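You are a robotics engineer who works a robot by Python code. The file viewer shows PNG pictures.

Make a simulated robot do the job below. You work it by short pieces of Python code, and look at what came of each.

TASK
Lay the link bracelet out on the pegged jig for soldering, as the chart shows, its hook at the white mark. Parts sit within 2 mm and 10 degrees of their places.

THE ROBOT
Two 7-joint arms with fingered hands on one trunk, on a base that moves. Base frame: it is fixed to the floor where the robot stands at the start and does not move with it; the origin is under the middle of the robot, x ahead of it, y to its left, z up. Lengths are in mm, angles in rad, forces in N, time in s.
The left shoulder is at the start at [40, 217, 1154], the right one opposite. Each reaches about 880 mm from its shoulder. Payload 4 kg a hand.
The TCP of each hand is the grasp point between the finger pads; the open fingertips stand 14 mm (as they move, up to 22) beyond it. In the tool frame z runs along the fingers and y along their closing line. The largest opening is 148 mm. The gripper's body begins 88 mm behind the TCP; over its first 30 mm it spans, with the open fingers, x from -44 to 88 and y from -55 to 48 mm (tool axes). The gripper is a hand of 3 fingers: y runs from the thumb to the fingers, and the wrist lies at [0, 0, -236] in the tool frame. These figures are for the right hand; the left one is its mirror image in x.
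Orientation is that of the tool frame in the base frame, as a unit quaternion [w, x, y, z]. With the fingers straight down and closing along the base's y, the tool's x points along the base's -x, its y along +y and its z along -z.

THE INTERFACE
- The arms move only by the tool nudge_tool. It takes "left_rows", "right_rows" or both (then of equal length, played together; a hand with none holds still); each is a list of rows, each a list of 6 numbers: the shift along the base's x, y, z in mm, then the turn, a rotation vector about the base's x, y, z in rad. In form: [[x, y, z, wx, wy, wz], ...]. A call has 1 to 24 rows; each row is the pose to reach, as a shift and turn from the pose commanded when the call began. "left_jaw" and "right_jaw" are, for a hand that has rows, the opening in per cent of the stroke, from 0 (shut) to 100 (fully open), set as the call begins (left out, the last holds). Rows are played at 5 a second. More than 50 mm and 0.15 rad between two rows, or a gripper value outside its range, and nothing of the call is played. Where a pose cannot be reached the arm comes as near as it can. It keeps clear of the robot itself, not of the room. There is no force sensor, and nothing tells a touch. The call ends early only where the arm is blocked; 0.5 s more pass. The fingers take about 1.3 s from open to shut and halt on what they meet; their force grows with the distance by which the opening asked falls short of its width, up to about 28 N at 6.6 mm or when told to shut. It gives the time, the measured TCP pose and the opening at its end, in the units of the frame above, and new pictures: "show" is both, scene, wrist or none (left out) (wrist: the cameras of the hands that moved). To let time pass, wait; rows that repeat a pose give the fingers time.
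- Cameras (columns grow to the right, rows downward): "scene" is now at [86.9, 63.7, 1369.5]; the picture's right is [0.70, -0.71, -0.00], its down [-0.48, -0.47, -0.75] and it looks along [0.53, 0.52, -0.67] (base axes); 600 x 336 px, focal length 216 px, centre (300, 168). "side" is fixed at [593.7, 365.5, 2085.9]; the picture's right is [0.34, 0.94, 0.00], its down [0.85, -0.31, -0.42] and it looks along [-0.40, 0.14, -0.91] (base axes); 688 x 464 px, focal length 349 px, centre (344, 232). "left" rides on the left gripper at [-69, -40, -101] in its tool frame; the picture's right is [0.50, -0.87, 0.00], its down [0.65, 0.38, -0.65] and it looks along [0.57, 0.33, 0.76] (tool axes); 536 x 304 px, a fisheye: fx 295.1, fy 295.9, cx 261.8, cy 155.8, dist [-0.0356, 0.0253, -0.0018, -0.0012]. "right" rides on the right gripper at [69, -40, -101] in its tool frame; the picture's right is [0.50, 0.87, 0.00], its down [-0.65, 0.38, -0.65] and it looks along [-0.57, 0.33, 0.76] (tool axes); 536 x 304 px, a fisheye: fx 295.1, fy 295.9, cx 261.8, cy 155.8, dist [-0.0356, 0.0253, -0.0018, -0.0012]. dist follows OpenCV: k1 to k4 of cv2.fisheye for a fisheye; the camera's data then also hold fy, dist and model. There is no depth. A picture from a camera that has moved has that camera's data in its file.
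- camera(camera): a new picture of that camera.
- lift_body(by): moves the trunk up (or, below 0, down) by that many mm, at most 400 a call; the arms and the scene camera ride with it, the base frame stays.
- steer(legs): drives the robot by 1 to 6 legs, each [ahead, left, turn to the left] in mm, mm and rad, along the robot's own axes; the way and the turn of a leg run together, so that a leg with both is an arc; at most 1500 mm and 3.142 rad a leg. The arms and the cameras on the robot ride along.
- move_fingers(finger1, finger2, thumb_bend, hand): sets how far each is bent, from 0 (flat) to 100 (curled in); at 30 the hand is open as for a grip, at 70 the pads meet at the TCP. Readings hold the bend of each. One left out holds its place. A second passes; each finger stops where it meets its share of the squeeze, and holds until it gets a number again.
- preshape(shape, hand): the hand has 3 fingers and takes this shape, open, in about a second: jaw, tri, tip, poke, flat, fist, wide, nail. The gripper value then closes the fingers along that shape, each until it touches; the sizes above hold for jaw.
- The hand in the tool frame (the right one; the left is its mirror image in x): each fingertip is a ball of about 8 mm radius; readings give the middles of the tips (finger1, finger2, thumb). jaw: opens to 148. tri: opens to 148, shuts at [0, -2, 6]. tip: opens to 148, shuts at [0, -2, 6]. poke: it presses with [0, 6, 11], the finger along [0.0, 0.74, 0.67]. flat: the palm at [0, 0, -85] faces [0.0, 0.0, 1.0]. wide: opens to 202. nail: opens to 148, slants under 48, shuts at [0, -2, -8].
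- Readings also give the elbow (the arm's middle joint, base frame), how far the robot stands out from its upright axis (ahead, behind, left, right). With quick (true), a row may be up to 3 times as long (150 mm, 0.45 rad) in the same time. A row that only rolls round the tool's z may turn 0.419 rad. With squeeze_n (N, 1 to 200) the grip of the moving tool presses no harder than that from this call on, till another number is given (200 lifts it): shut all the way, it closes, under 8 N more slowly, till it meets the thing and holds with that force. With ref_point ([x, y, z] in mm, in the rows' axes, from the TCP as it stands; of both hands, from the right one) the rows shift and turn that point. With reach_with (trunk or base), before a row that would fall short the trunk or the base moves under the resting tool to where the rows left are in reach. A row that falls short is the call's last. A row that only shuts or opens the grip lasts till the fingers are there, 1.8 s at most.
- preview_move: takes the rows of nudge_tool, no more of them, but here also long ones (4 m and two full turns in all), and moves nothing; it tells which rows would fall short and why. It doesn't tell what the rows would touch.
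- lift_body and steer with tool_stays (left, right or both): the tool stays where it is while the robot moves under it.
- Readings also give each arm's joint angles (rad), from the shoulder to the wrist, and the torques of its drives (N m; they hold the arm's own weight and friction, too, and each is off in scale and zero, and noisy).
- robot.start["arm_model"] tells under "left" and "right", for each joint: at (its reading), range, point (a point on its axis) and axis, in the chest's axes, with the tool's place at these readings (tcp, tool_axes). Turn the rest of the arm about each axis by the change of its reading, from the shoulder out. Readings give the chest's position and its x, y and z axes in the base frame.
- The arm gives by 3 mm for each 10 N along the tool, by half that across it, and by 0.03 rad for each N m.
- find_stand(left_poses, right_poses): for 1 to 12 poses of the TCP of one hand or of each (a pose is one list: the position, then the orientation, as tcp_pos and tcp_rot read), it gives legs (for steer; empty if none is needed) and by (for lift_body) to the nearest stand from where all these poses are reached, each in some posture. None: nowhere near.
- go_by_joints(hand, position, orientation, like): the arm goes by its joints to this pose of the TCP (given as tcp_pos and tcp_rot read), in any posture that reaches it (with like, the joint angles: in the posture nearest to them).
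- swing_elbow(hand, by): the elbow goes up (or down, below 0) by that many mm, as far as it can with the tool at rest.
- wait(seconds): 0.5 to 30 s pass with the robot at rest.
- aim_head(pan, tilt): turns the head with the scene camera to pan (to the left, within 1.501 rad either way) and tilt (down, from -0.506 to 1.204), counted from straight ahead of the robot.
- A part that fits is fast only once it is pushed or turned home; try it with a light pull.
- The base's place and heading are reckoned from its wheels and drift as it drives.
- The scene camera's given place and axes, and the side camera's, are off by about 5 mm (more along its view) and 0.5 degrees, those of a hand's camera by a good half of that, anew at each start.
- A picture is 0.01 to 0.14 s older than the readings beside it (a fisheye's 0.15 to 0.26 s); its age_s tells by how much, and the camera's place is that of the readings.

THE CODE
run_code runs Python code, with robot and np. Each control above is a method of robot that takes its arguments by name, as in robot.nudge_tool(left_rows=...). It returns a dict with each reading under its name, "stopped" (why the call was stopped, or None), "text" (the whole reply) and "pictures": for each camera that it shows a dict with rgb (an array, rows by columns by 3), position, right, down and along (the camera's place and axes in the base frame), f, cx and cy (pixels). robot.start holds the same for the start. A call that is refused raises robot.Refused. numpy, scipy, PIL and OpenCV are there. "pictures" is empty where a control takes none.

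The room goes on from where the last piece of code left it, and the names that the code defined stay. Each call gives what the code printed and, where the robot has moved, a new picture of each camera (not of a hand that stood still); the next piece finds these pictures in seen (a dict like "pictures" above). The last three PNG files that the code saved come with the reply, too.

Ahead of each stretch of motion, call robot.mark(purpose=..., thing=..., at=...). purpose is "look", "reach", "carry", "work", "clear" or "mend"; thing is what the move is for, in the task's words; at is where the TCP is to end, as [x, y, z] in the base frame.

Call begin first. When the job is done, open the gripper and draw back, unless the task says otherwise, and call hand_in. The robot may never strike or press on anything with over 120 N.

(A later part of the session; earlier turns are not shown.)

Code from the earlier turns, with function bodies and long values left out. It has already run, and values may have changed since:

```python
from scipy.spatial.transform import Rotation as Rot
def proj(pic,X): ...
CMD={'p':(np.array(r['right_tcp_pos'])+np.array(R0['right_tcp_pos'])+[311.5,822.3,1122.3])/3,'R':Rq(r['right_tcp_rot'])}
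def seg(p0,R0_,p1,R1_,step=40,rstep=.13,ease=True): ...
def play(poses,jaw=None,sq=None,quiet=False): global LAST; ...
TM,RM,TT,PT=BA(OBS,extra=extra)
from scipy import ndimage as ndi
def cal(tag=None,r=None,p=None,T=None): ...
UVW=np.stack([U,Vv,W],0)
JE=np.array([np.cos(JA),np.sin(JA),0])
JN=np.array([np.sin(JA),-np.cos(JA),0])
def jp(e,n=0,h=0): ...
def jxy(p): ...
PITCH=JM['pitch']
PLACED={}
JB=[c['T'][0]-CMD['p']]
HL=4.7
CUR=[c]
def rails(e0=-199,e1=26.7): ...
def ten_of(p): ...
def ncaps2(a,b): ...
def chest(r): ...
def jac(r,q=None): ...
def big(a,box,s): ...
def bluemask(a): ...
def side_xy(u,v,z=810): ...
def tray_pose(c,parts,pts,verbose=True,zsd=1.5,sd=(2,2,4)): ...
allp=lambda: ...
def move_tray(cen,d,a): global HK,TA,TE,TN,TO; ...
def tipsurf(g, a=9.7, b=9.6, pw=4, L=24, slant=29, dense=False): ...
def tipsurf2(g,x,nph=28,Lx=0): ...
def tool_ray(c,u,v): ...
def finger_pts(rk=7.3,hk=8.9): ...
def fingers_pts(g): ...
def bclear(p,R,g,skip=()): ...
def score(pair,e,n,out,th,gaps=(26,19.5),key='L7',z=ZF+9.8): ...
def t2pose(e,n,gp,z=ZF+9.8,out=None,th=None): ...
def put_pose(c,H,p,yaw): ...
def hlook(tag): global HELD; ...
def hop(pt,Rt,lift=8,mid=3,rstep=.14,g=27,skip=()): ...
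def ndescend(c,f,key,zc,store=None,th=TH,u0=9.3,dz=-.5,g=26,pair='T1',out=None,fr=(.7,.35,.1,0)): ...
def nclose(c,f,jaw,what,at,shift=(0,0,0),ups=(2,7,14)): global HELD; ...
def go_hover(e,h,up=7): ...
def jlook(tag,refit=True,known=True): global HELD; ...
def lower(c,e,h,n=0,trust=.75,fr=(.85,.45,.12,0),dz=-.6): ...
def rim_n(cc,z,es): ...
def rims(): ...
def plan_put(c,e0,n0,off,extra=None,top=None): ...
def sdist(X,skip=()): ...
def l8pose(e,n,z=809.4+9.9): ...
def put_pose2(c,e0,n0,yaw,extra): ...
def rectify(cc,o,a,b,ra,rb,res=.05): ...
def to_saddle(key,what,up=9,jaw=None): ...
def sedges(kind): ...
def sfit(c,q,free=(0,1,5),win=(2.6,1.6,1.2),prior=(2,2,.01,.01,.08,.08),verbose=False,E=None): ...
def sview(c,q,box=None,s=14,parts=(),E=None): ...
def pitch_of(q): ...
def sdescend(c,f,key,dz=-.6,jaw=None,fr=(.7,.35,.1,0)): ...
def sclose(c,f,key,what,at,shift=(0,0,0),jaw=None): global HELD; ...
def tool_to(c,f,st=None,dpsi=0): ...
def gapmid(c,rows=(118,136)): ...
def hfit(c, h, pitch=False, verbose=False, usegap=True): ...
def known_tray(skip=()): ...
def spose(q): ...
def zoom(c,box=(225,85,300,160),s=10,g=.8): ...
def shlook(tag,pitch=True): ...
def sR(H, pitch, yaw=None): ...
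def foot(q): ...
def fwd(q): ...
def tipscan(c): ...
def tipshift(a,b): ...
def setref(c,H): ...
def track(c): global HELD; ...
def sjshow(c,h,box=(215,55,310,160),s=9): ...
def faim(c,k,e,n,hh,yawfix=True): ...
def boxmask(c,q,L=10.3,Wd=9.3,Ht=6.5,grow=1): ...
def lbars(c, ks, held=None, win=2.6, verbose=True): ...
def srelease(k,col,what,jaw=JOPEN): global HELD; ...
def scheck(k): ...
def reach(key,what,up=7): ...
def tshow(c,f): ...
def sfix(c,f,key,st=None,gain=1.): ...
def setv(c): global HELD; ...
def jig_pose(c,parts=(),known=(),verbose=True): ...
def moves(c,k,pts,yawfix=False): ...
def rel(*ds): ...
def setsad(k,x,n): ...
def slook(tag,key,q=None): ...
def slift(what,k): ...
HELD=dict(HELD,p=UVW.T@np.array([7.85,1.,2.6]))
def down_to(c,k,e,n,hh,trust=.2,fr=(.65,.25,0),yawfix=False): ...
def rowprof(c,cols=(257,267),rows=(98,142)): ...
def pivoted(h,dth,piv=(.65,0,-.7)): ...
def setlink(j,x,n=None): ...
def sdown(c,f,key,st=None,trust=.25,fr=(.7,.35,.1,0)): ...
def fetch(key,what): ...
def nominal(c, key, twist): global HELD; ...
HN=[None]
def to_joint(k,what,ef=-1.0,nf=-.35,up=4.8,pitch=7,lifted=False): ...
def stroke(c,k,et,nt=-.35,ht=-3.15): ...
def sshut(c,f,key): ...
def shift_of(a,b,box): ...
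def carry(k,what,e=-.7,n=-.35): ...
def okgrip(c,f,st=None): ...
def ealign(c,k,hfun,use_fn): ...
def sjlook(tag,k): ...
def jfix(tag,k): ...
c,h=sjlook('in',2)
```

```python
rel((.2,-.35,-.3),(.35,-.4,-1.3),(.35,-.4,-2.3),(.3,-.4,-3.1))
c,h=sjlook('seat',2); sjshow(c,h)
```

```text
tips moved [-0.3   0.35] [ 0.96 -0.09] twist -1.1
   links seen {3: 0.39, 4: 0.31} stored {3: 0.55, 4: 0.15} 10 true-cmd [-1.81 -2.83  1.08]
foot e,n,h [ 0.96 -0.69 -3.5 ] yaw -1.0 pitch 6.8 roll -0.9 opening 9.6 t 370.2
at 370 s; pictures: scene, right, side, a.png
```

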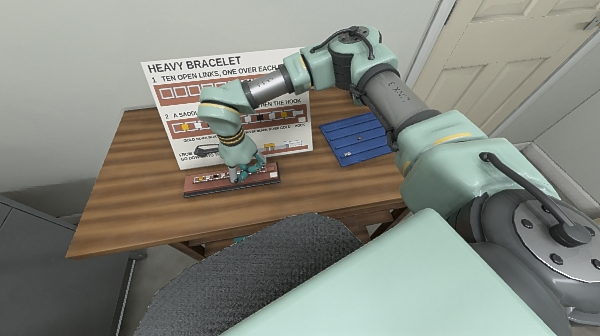

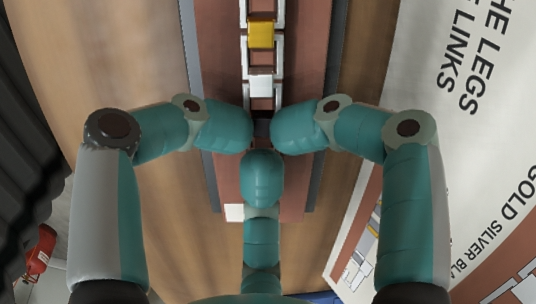

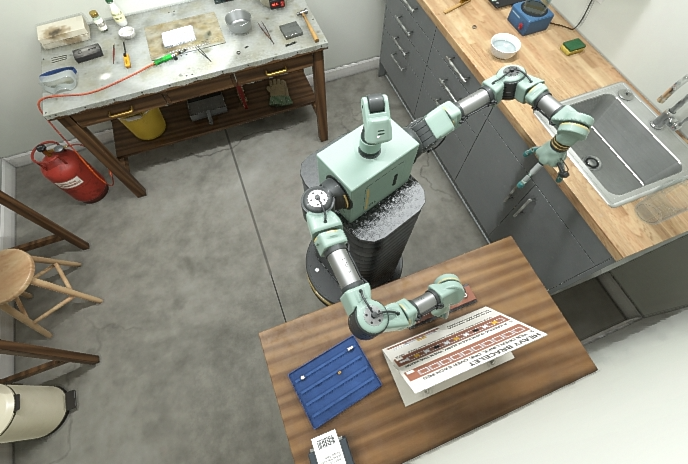

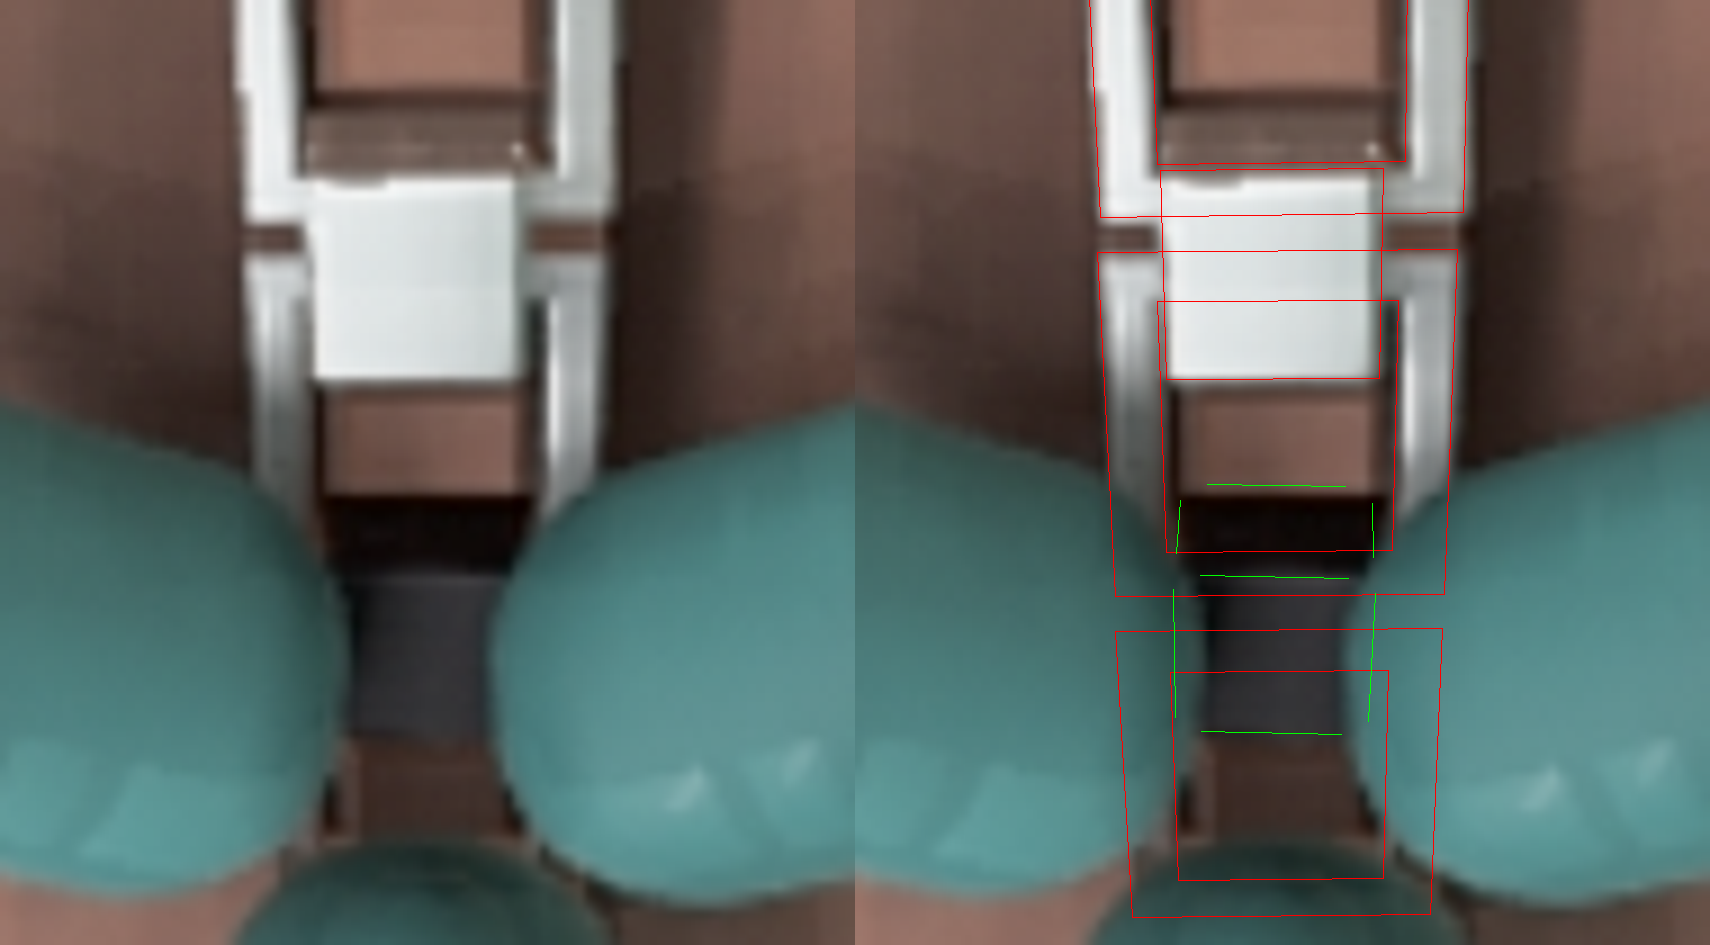

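```python
c,g=srelease(2,'black','black saddle on its joint')
```

```text
links seen {2: 0.31, 3: 0.68, 4: 0.15} stored {2: 0.72, 3: 0.55, 4: 0.15} 20 true-cmd [-2.23 -2.37  0.43]
   edges {0: (2, 0.1), 1: (5, -0.88), 2: (7, 0.14), 3: (4, -0.1), 4: (7, 0.1)}
saddle 2 at [ 0.53 -0.99  8.  ] yaw -1.7 rms 0.49
at 371 s; pictures: scene, right, side, a.png
```

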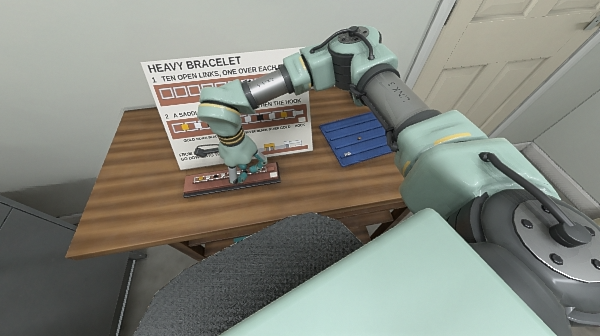

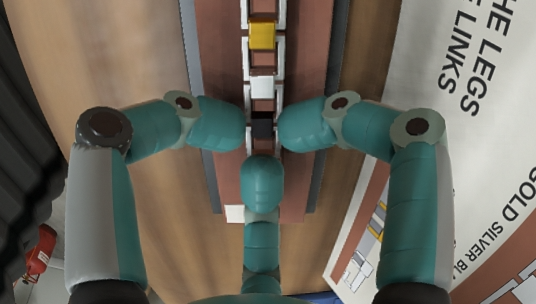

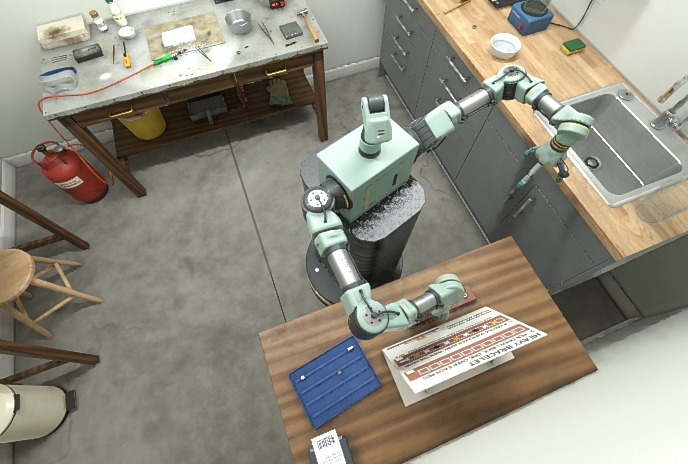

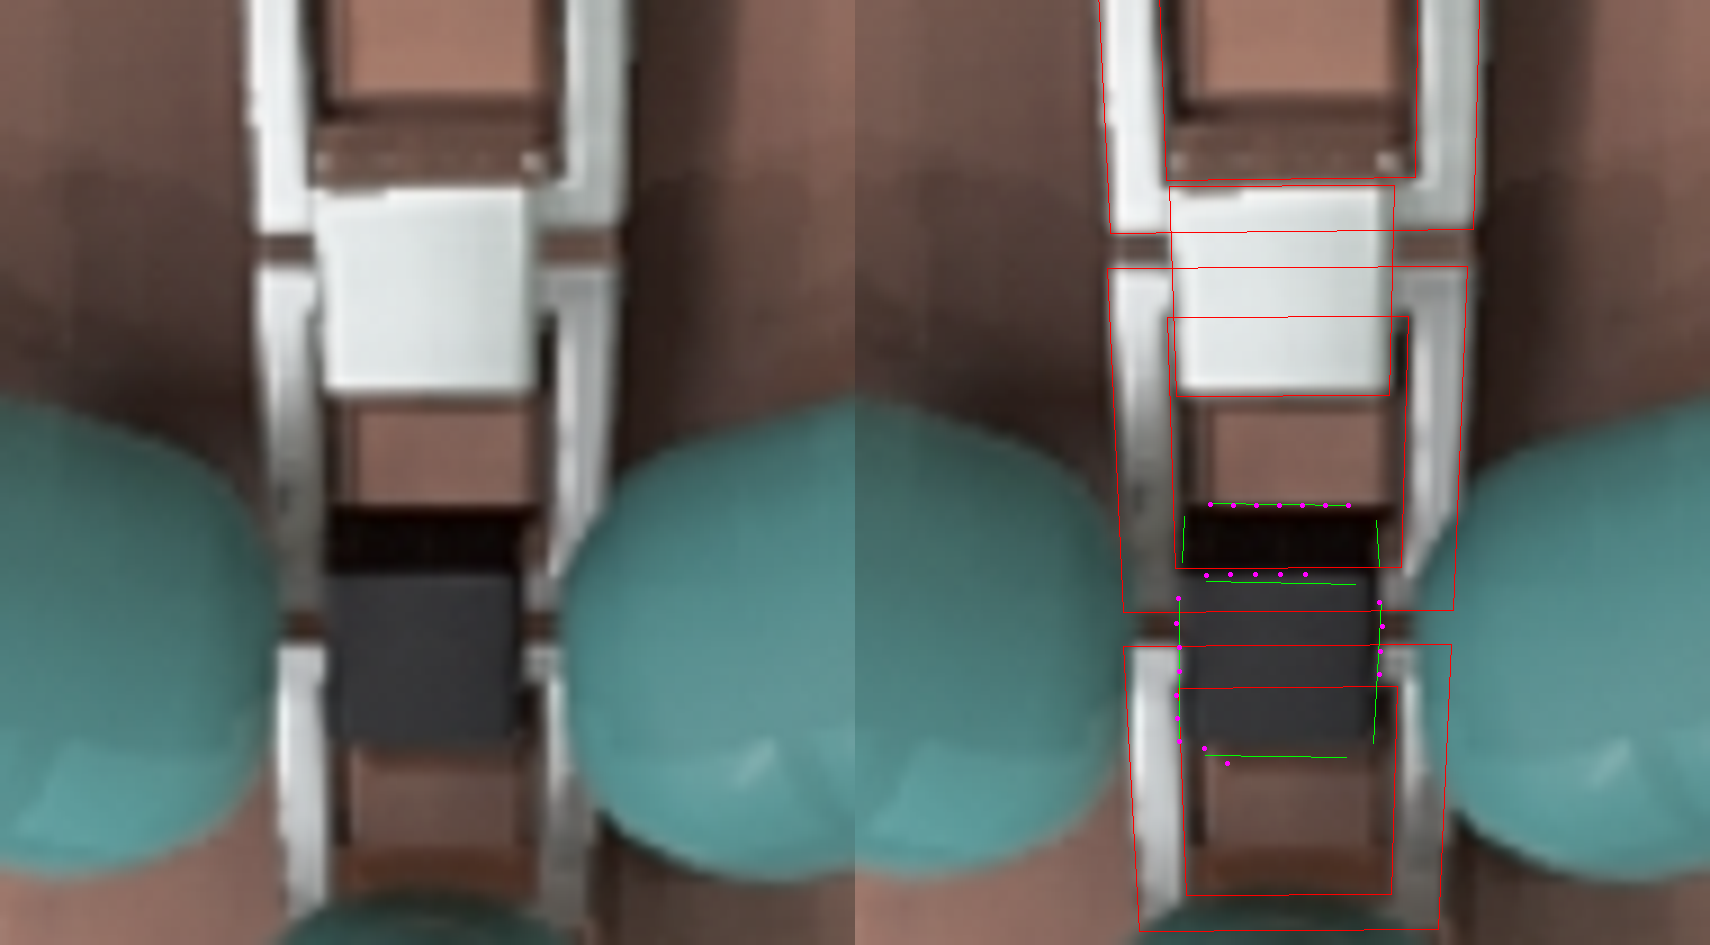

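```python
setlink(3,.6); setlink(2,.7); setsad(2,.95,-1.)
SD_OFF=np.array([.2,-.2,3.7])
c,f=fetch('S4','silver saddle')
```

```text
16 rows, chart clear 32 30 (455, 505, (0.1, 0.9))
t 375.8 tcp [501.1, 253.1, 824.2] err [ 0.64 -1.83  1.49] rot err(mrad) [-5. -2. -1.] gap 17.0 stopped None
saddle [-178.    -39.68  816.  ] de -1.59 yaw 0.8 in tool [ 8.66 -1.51  8.26] rms 0.52 36 true-cmd [1.78 0.83 2.73] read-cmd [ 0.64 -1.83  1.49]
step [-0.68 -0.67 -7.24]
saddle [-178.01  -39.59  816.  ] de -1.11 yaw 2.0 in tool [7.86 0.08 1.45] rms 0.5 39 true-cmd [1.03 1.02 3.12] read-cmd [-0.28 -0.86  1.74]
t 377.8 tcp [499.4, 253.3, 817.0] err [-0.38 -0.96  1.54] rot err(mrad) [-5. -2. -1.] gap 11.7 stopped None
tray fix [-0.78 -0.14 -0.67 -1.19 -0.54  3.32] sd [0.41 1.98 0.32] edges 29 pts 0 rms 0.83
   edges {0: (7, 0.01), 1: (7, -0.19), 2: (3, 1.05), 4: (2, -0.03)}
before [7.86 0.08 1.45] held uvw [6.62 0.58 0.97] yaw -2.4 rms 0.45 gap [250.3 270.8] 11.7 vs first grip [[-0.38, 0.26], [1.43, 2.08]]
twist 1.8
uvw [6.62 0.66 0.97]
at 378 s; pictures: scene, right, side, a.png
```

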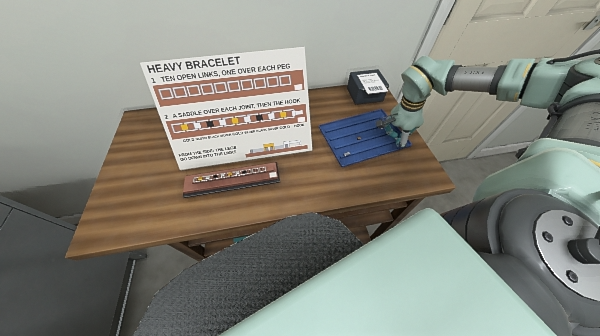

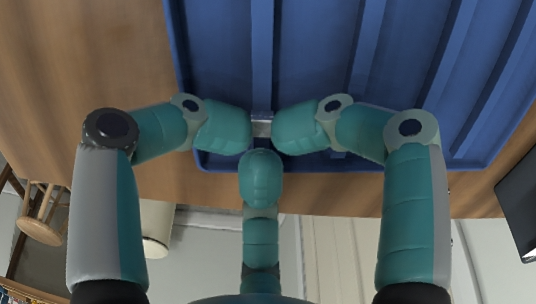

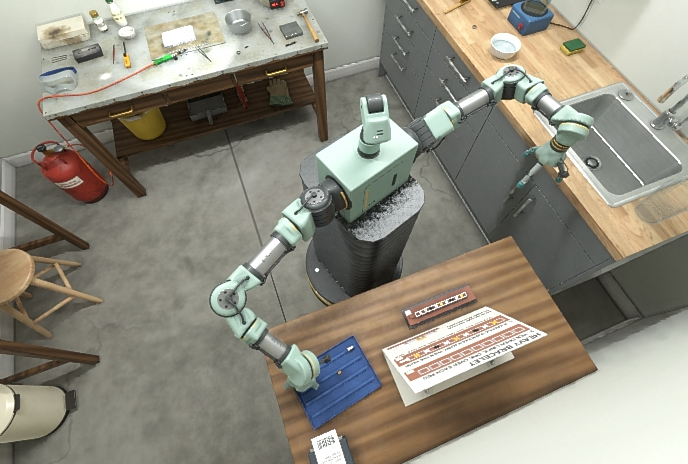

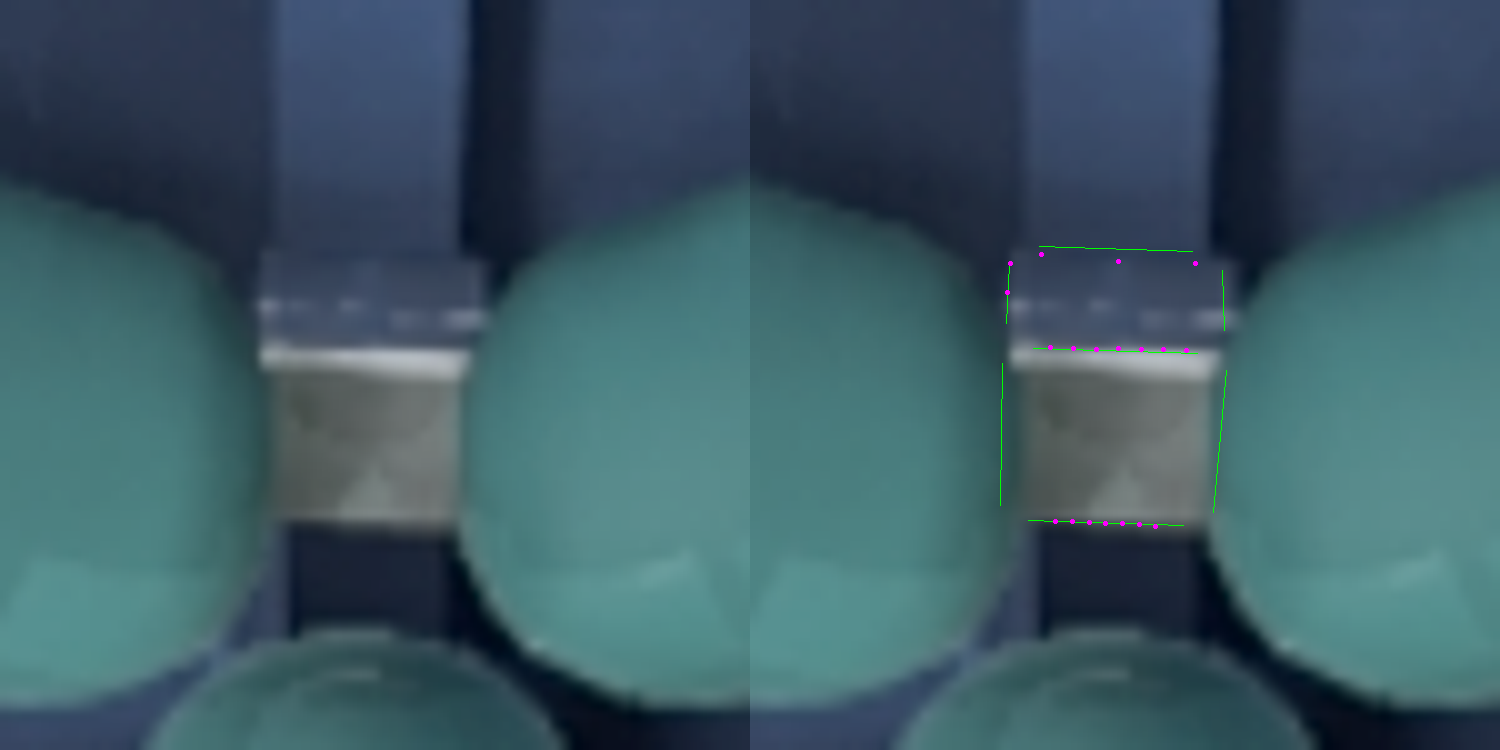

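```python
HELD=dict(HELD,p=UVW.T@np.array([6.6,.8,.97])); nominal(c,'S4',2.4); JD=np.array([-2.1,-3.5,1.2])
c,h=carry(1,'silver saddle to its joint',e=-.5,n=-.22)
```

```text
16 rows, chart clear 30 30 (455, 505, (0.05, 0.9))
t 382.1 tcp [433.9, 734.3, 838.9] err [-1.02 -1.52  0.42] rot err(mrad) [-5. -4. -2.] gap 10.2 stopped None
   tips moved [2.07 0.48] [-0.13 -2.97] twist -9.0
   links seen {0: 0.73, 1: 0.41, 2: 1.05, 3: 0.25} stored {0: 0.78, 1: 0.46, 2: 0.7, 3: 0.6} 38 true-cmd [-2.35 -3.15 -0.36]
foot e,n,h [-0.31 -0.45  2.86] yaw 4.6 pitch 6.9 roll 3.8 opening 10.2 t 382.1
step e,n,h [ 0.21 -0.58 -2.94]
   tips moved [1.86 0.11] [-0.16 -2.47] twist -6.8
   links seen {0: 1.65, 1: 0.52, 2: 0.74, 3: 0.56} stored {0: 0.78, 1: 0.46, 2: 0.7, 3: 0.6} 27 true-cmd [-1.87 -2.89  0.78]
foot e,n,h [0.05 0.12 1.08] yaw -1.3 pitch 6.9 roll 2.5 opening 9.7 t 382.9
at 383 s; pictures: scene, right, side, a.png
```

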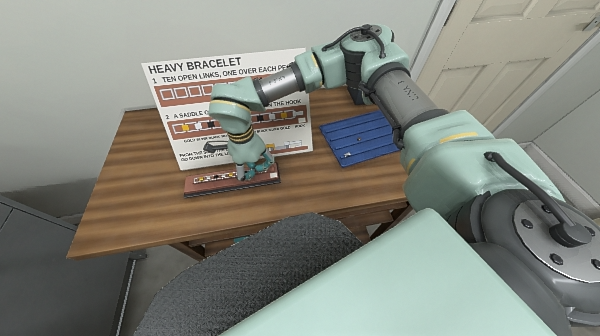

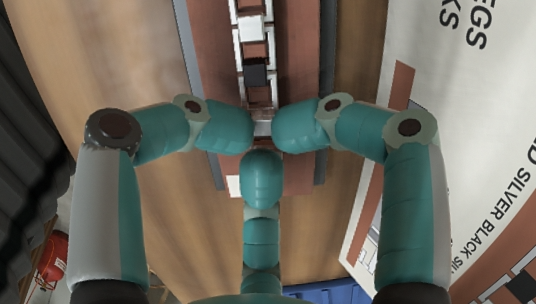

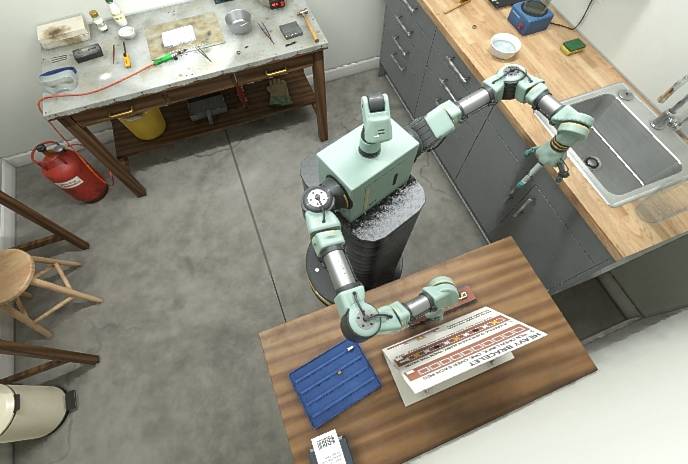

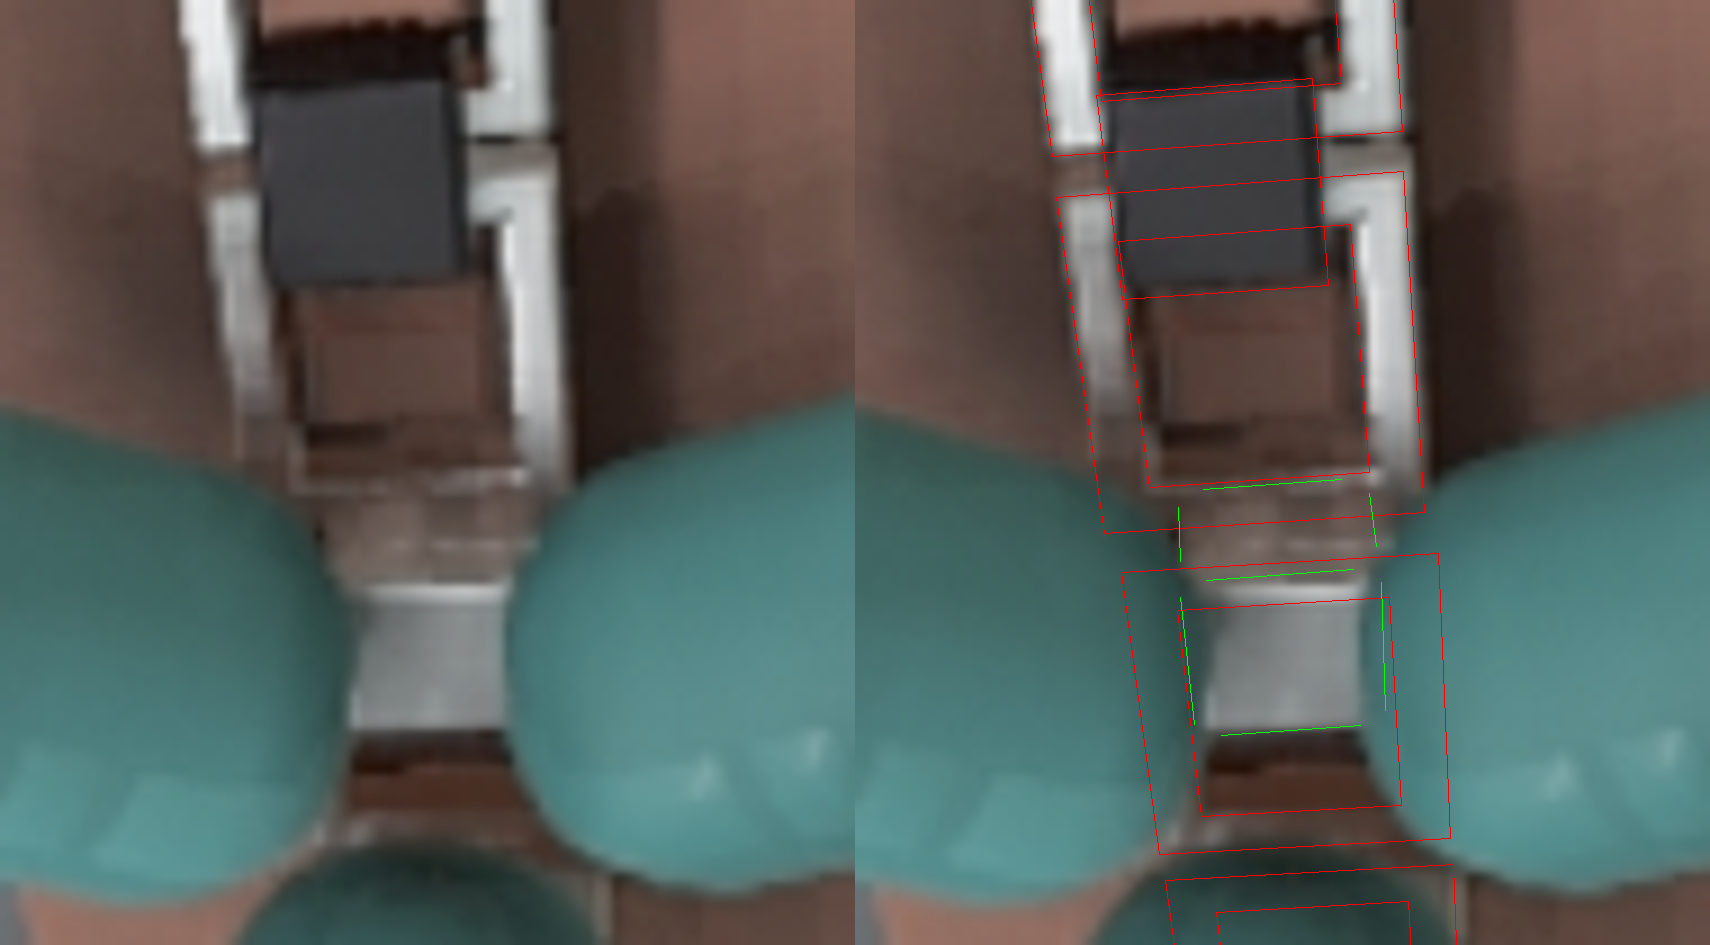

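```python
u=UVW@HELD['p']; print(u,gapmid(c)); u[1]=1.5; vw=HELD['p']-TM; vw/=np.linalg.norm(vw)
HELD=dict(HELD,p=UVW.T@u,R=Rot.from_rotvec(vw*np.radians(-.8)).as_matrix()@HN[0]); setref(c,HELD)
c,h=sjlook('near',1); sjshow(c,h,box=(230,85,295,155),s=13)
```

```text
[6.98 1.34 1.3 ] (np.float64(252.15999999999954), np.float64(271.09999999999843))
   tips moved [-0.01 -0.01] [0. 0.] twist 0.0
   links seen {0: 1.67, 1: 0.49, 2: 0.75, 3: 0.55} stored {0: 0.78, 1: 0.46, 2: 0.7, 3: 0.6} 31 true-cmd [-1.87 -2.91  0.79]
foot e,n,h [0.01 0.56 1.08] yaw -3.9 pitch 6.8 roll 0.3 opening 9.7 t 382.9
at 383 s; pictures: a.png
```

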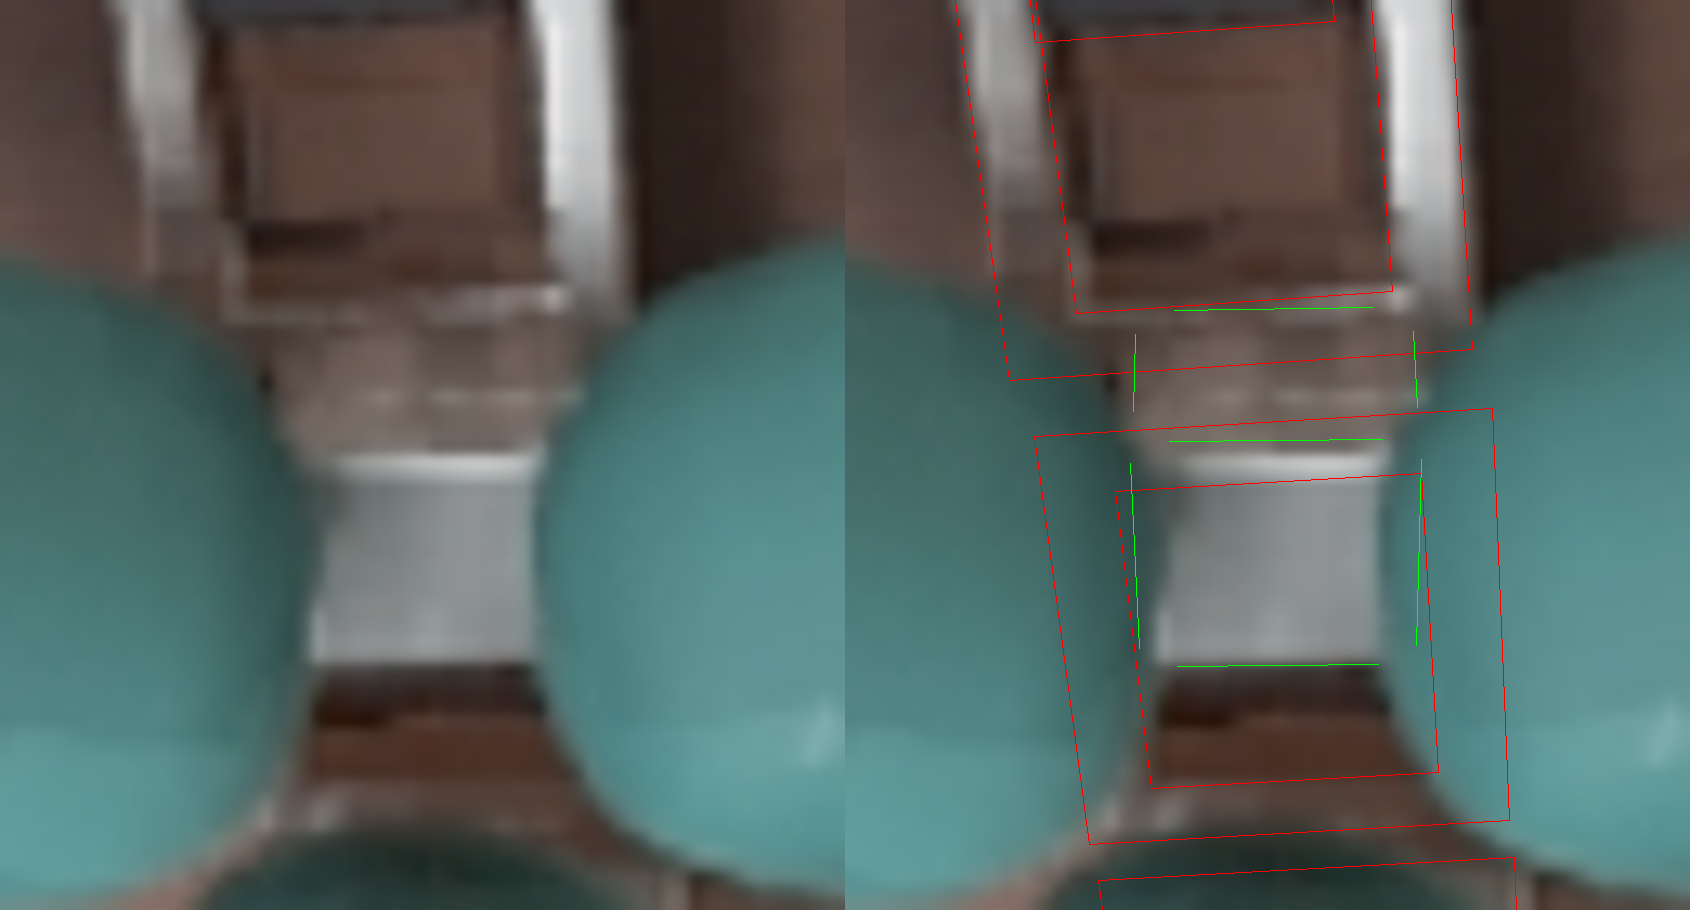

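```python
p,R=faim(c,1,-.1,-.2,1.0,yawfix=True); d=p-CMD['p']; print(d@JE,d@JN,d[2])
play(seg(CMD['p'],CMD['R'],p,R,rstep=.04),quiet=True)
c,h=sjlook('near',1); sjshow(c,h,box=(230,85,295,155),s=13)
```

```text
-0.2279322385534769 -0.24484383027018494 -0.07798169776708619
   tips moved [-0.38 -0.89] [-0.42  0.84] twist 4.5
   links seen {0: 1.12, 1: 1.09, 2: 0.7} stored {0: 0.78, 1: 0.46, 2: 0.7} 26 true-cmd [-1.97 -4.67 -0.26]
foot e,n,h [-1.91 -0.05 -0.07] yaw -4.2 pitch 6.7 roll -2.3 opening 9.7 t 383.8
at 384 s; pictures: scene, right, side, a.png
```

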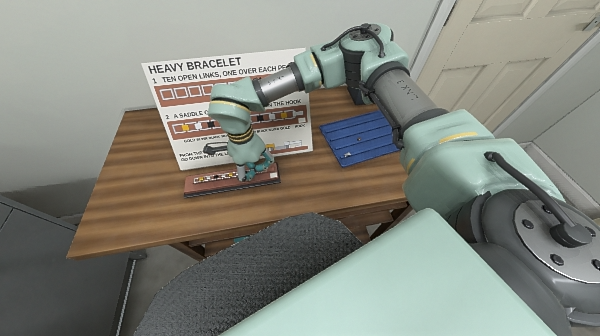

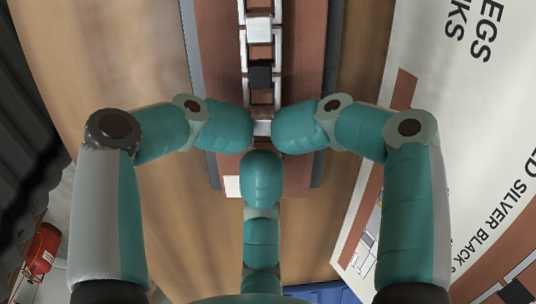

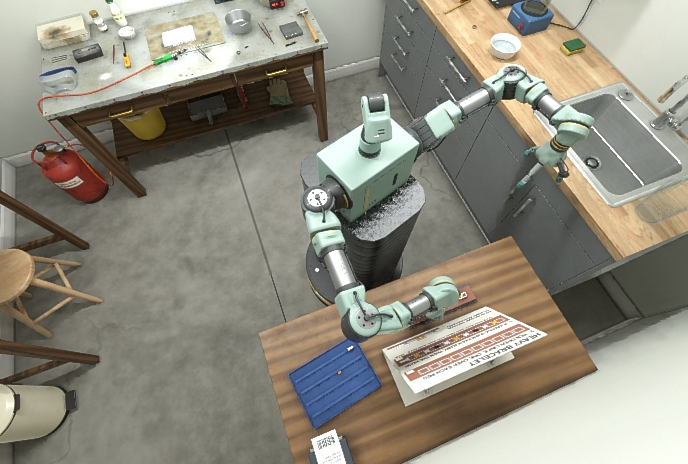

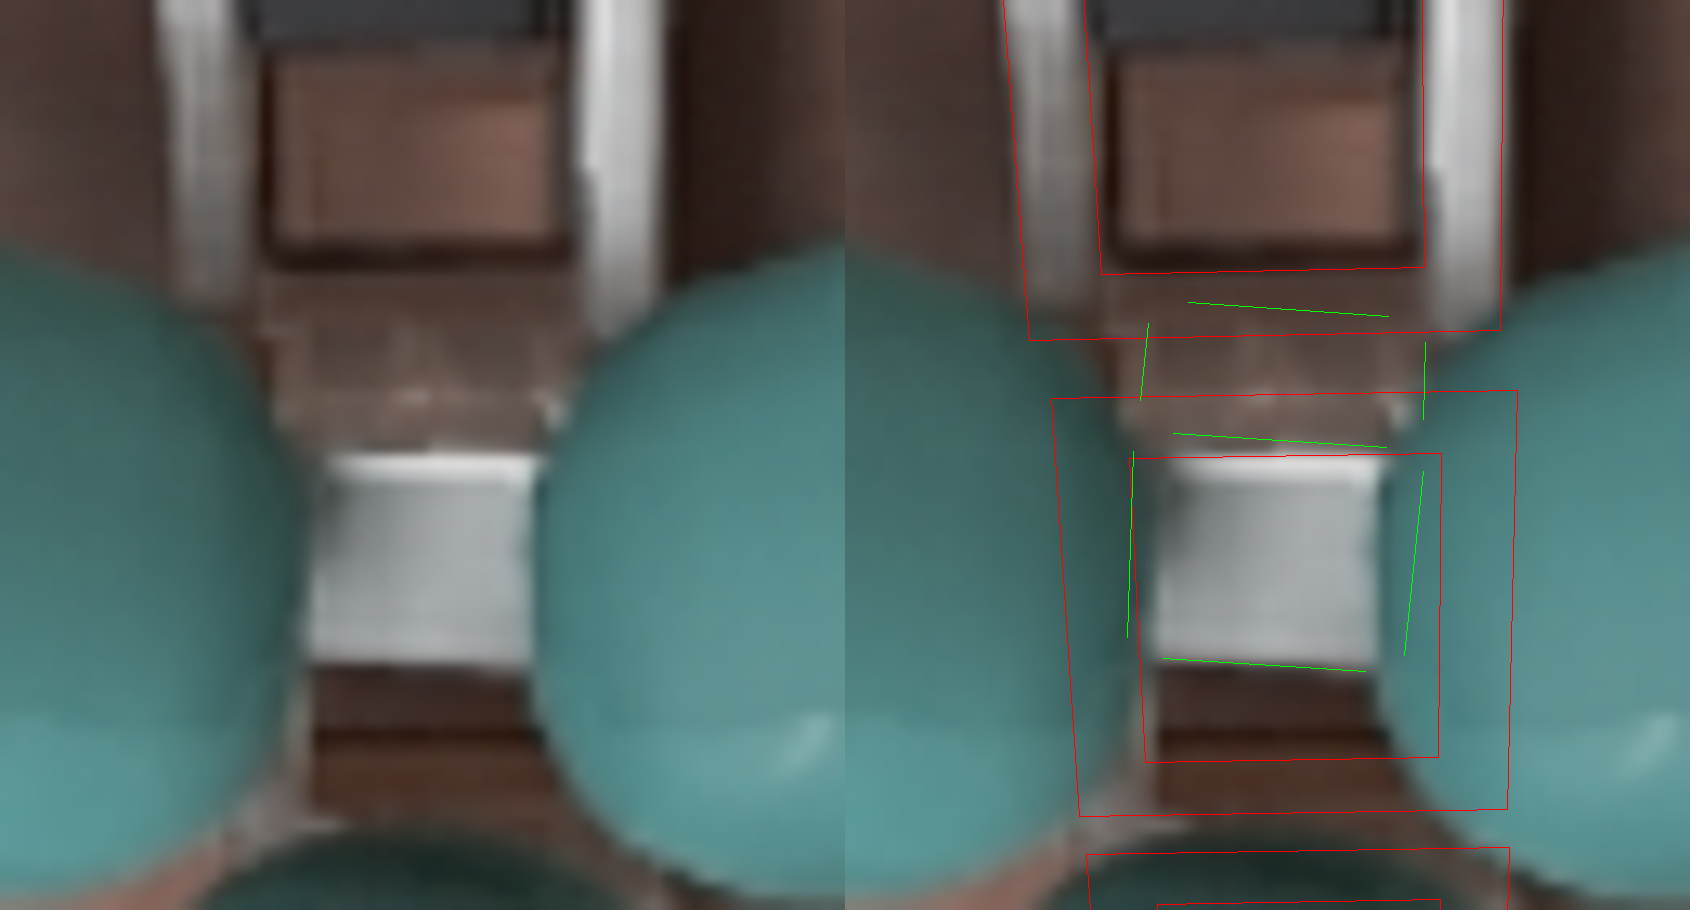

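```python
def gapline(c,k):
    # lengthwise place of the bright-dark-bright gap between links k and k+1, beside the saddle on it
    out=[]; x=c['rgb'].astype(float).mean(2)
    for n0 in (-6.3,6.1):
        es=np.arange(-6,6,.05); nn=jxy(PLACED[f'L{k}']['p'])[1]
        y=np.mean([ndi.map_coordinates(x,proj(c,np.array([jp((k+.5)*PITCH+e,nn+n0+dn,HL) for e in es]))[:,::-1].T,order=1) for dn in(-.5,0,.5)],0)
        g=ndi.gaussian_filter1d(y,4,order=1); best=max(((-g[i]+g[j],i,j) for i in range(20,200) for j in range(i+22,min(i+64,235))))
        out.append((es[best[1]],es[best[2]]))
    return np.mean(out,0)
def ealign(c,k,hfun,use_fn):
    if k<8:
        for it in range(2):
            a,b=gapline(c,k+1); x1=jxy(PLACED[f'L{k+2}']['p'])[0]-(k+2)*PITCH
            de=b-(PITCH/2-9.35+x1); c=dict(c); c.update(cal(p=c,T=(c['T'][0]-de*JE,c['T'][1])))
        print('   gap behind',np.round(gapline(c,k+1),2),end='')
    res,pts=lbars(c,(k-1,k,k+1,k+2),hfun(c),verbose=False,win=2.); st={j:jxy(PLACED[f'L{j}']['p'])[0]-j*PITCH for j in res}
    JB[0]=c['T'][0]-CMD['p']; c['links']=res; CUR[0]=c
    print('   links seen',{j:round(float(v),2) for j,v in res.items()},'stored',{j:round(float(v),2) for j,v in st.items()},len(pts),'true-cmd',JB[0]); return c
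u=UVW@HELD['p']; print(u,gapmid(c))
HELD=dict(HELD,R=Rot.from_rotvec(vw*np.radians(.8)).as_matrix()@HN[0]); setref(c,HELD)
c,h=sjlook('near',1); sjshow(c,h)
```

```text
[6.99 1.33 1.31] (np.float64(251.55999999999958), np.float64(270.69999999999845))
   tips moved [0.03 0.02] [-0.02  0.03] twist 0.0
   gap behind [-0.73  1.7 ]   links seen {1: 0.18, 2: 0.54, 3: 0.25} stored {1: 0.46, 2: 0.7, 3: 0.6} 17 true-cmd [-2.03 -2.65 -0.25]
foot e,n,h [ 0.12 -0.27 -0.06] yaw -2.1 pitch 6.7 roll -0.5 opening 9.7 t 383.8
at 384 s; pictures: a.png
```

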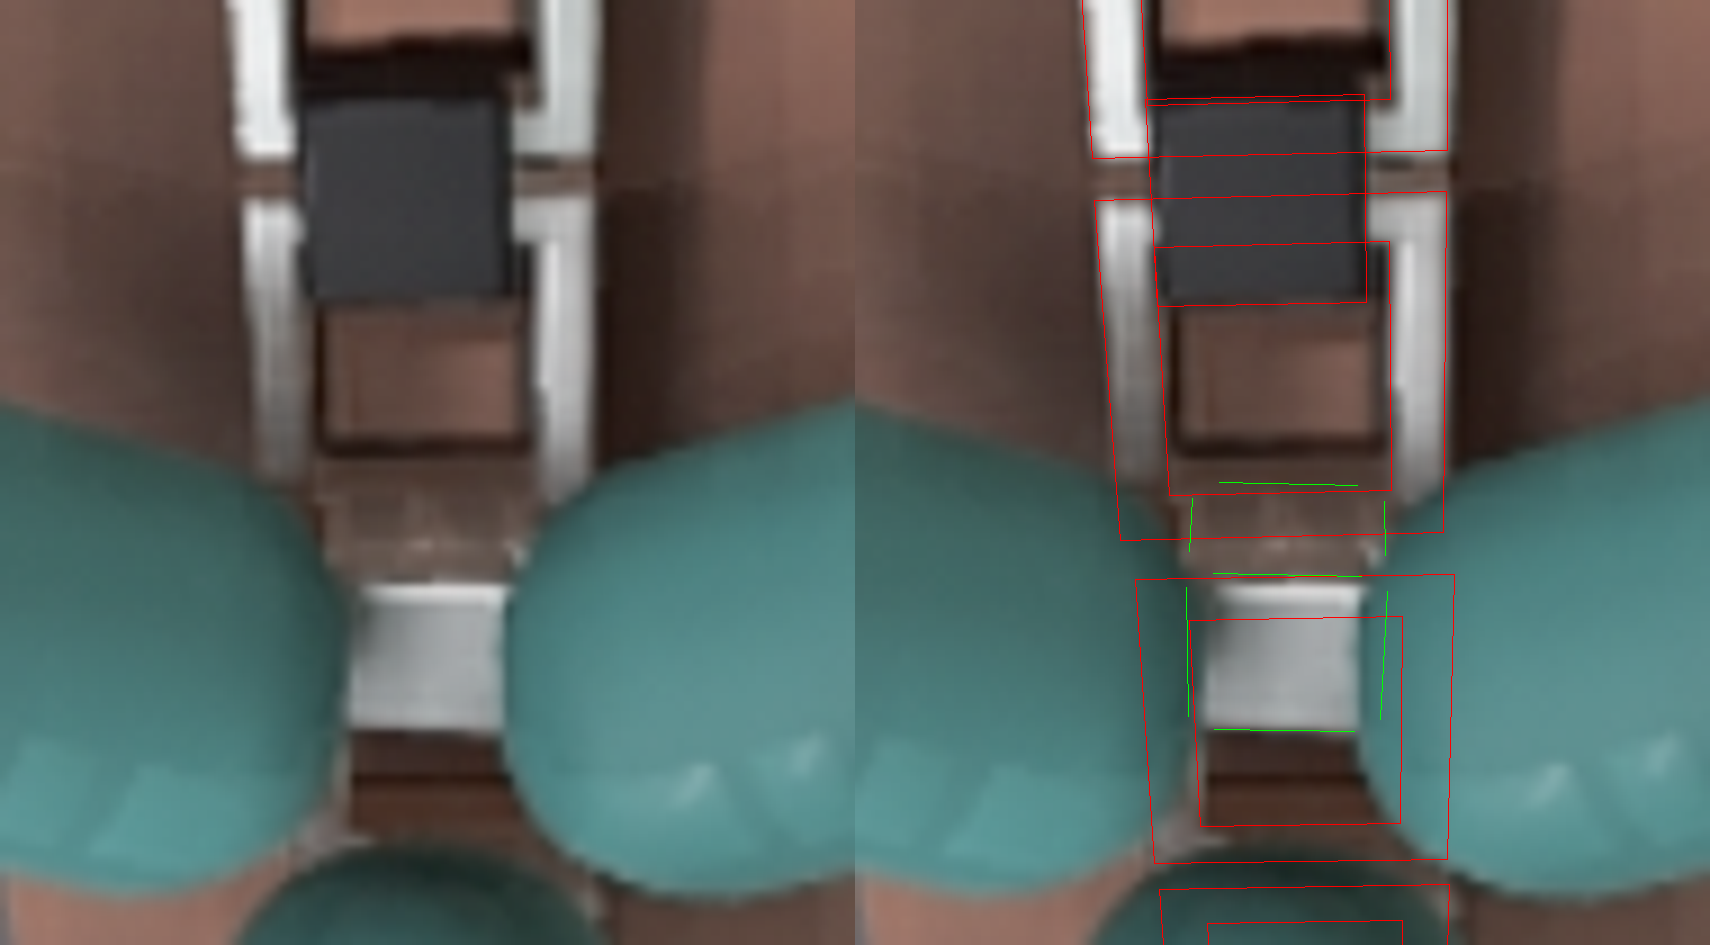

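```python
rel((.3,0,-.6),(.8,0,-1.1),(.9,0,-2.1),(.9,0,-3.2))
c,h=sjlook('seat',1); sjshow(c,h)
```

```text
tips moved [0.01 0.  ] [0.02 0.02] twist 0.1
   gap behind [-0.6   1.67]   links seen {1: -0.08, 2: 0.51, 3: 0.34} stored {1: 0.46, 2: 0.7, 3: 0.6} 18 true-cmd [-2.32 -3.88  2.35]
foot e,n,h [-0.19 -0.68 -0.66] yaw -1.5 pitch 6.6 roll -0.5 opening 9.7 t 384.7
at 385 s; pictures: scene, side, a.png
```

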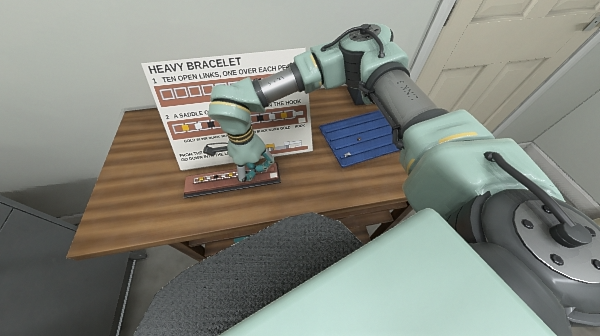

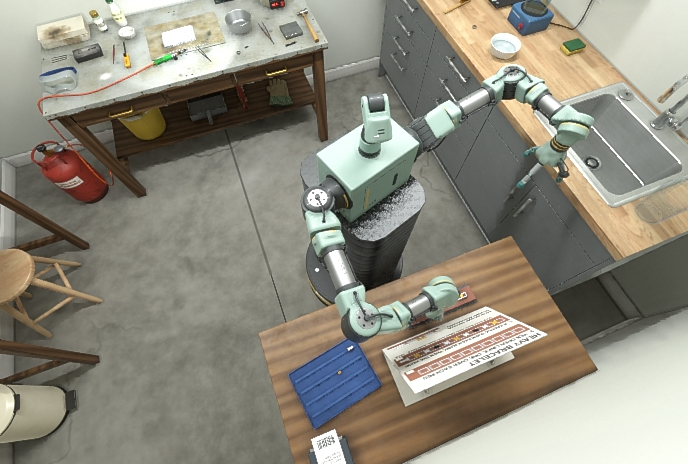

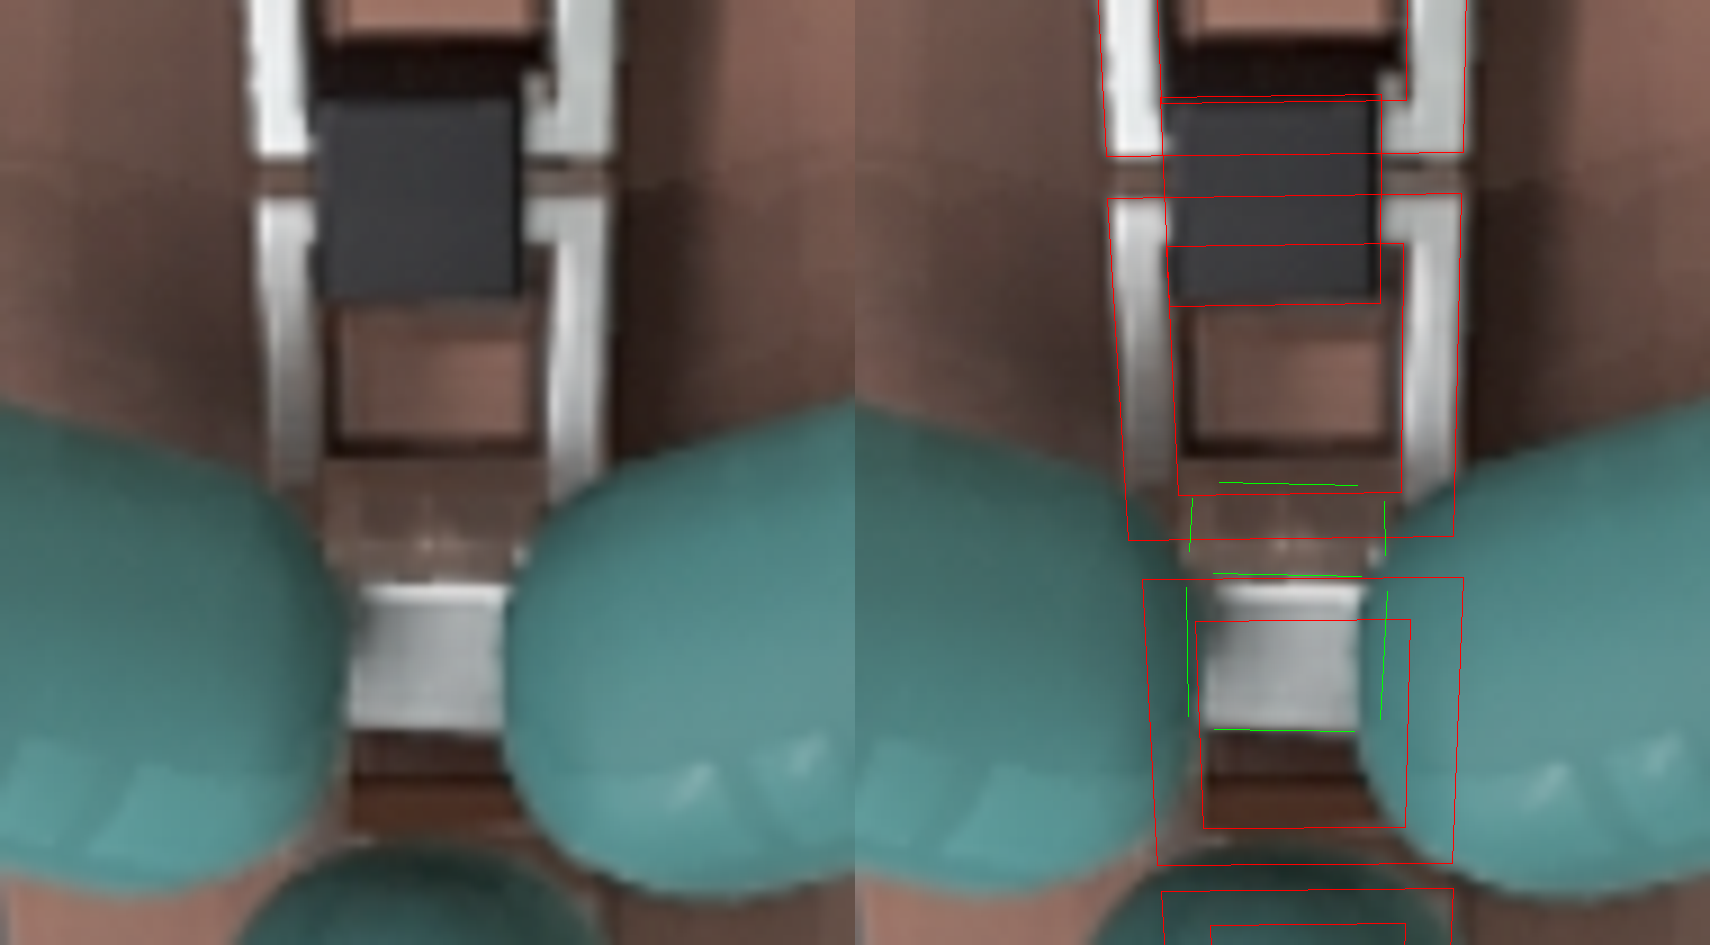

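```python
rel((.6,.2,0),(.8,.2,-.4),(.8,.2,-1.2),(.8,.2,-1.9))
c,h=sjlook('seat',1); sjshow(c,h)
```

```text
tips moved [0.51 0.39] [0.33 0.72] twist 0.8
   gap behind [-1.2  1.7]   links seen {2: 0.04, 3: 0.42} stored {2: 0.7, 3: 0.6} 9 true-cmd [-2.36 -3.74  0.75]
foot e,n,h [ 0.58 -0.28 -4.01] yaw -2.1 pitch 6.7 roll -1.0 opening 9.7 t 386.1
at 386 s; pictures: scene, right, side, a.png
```

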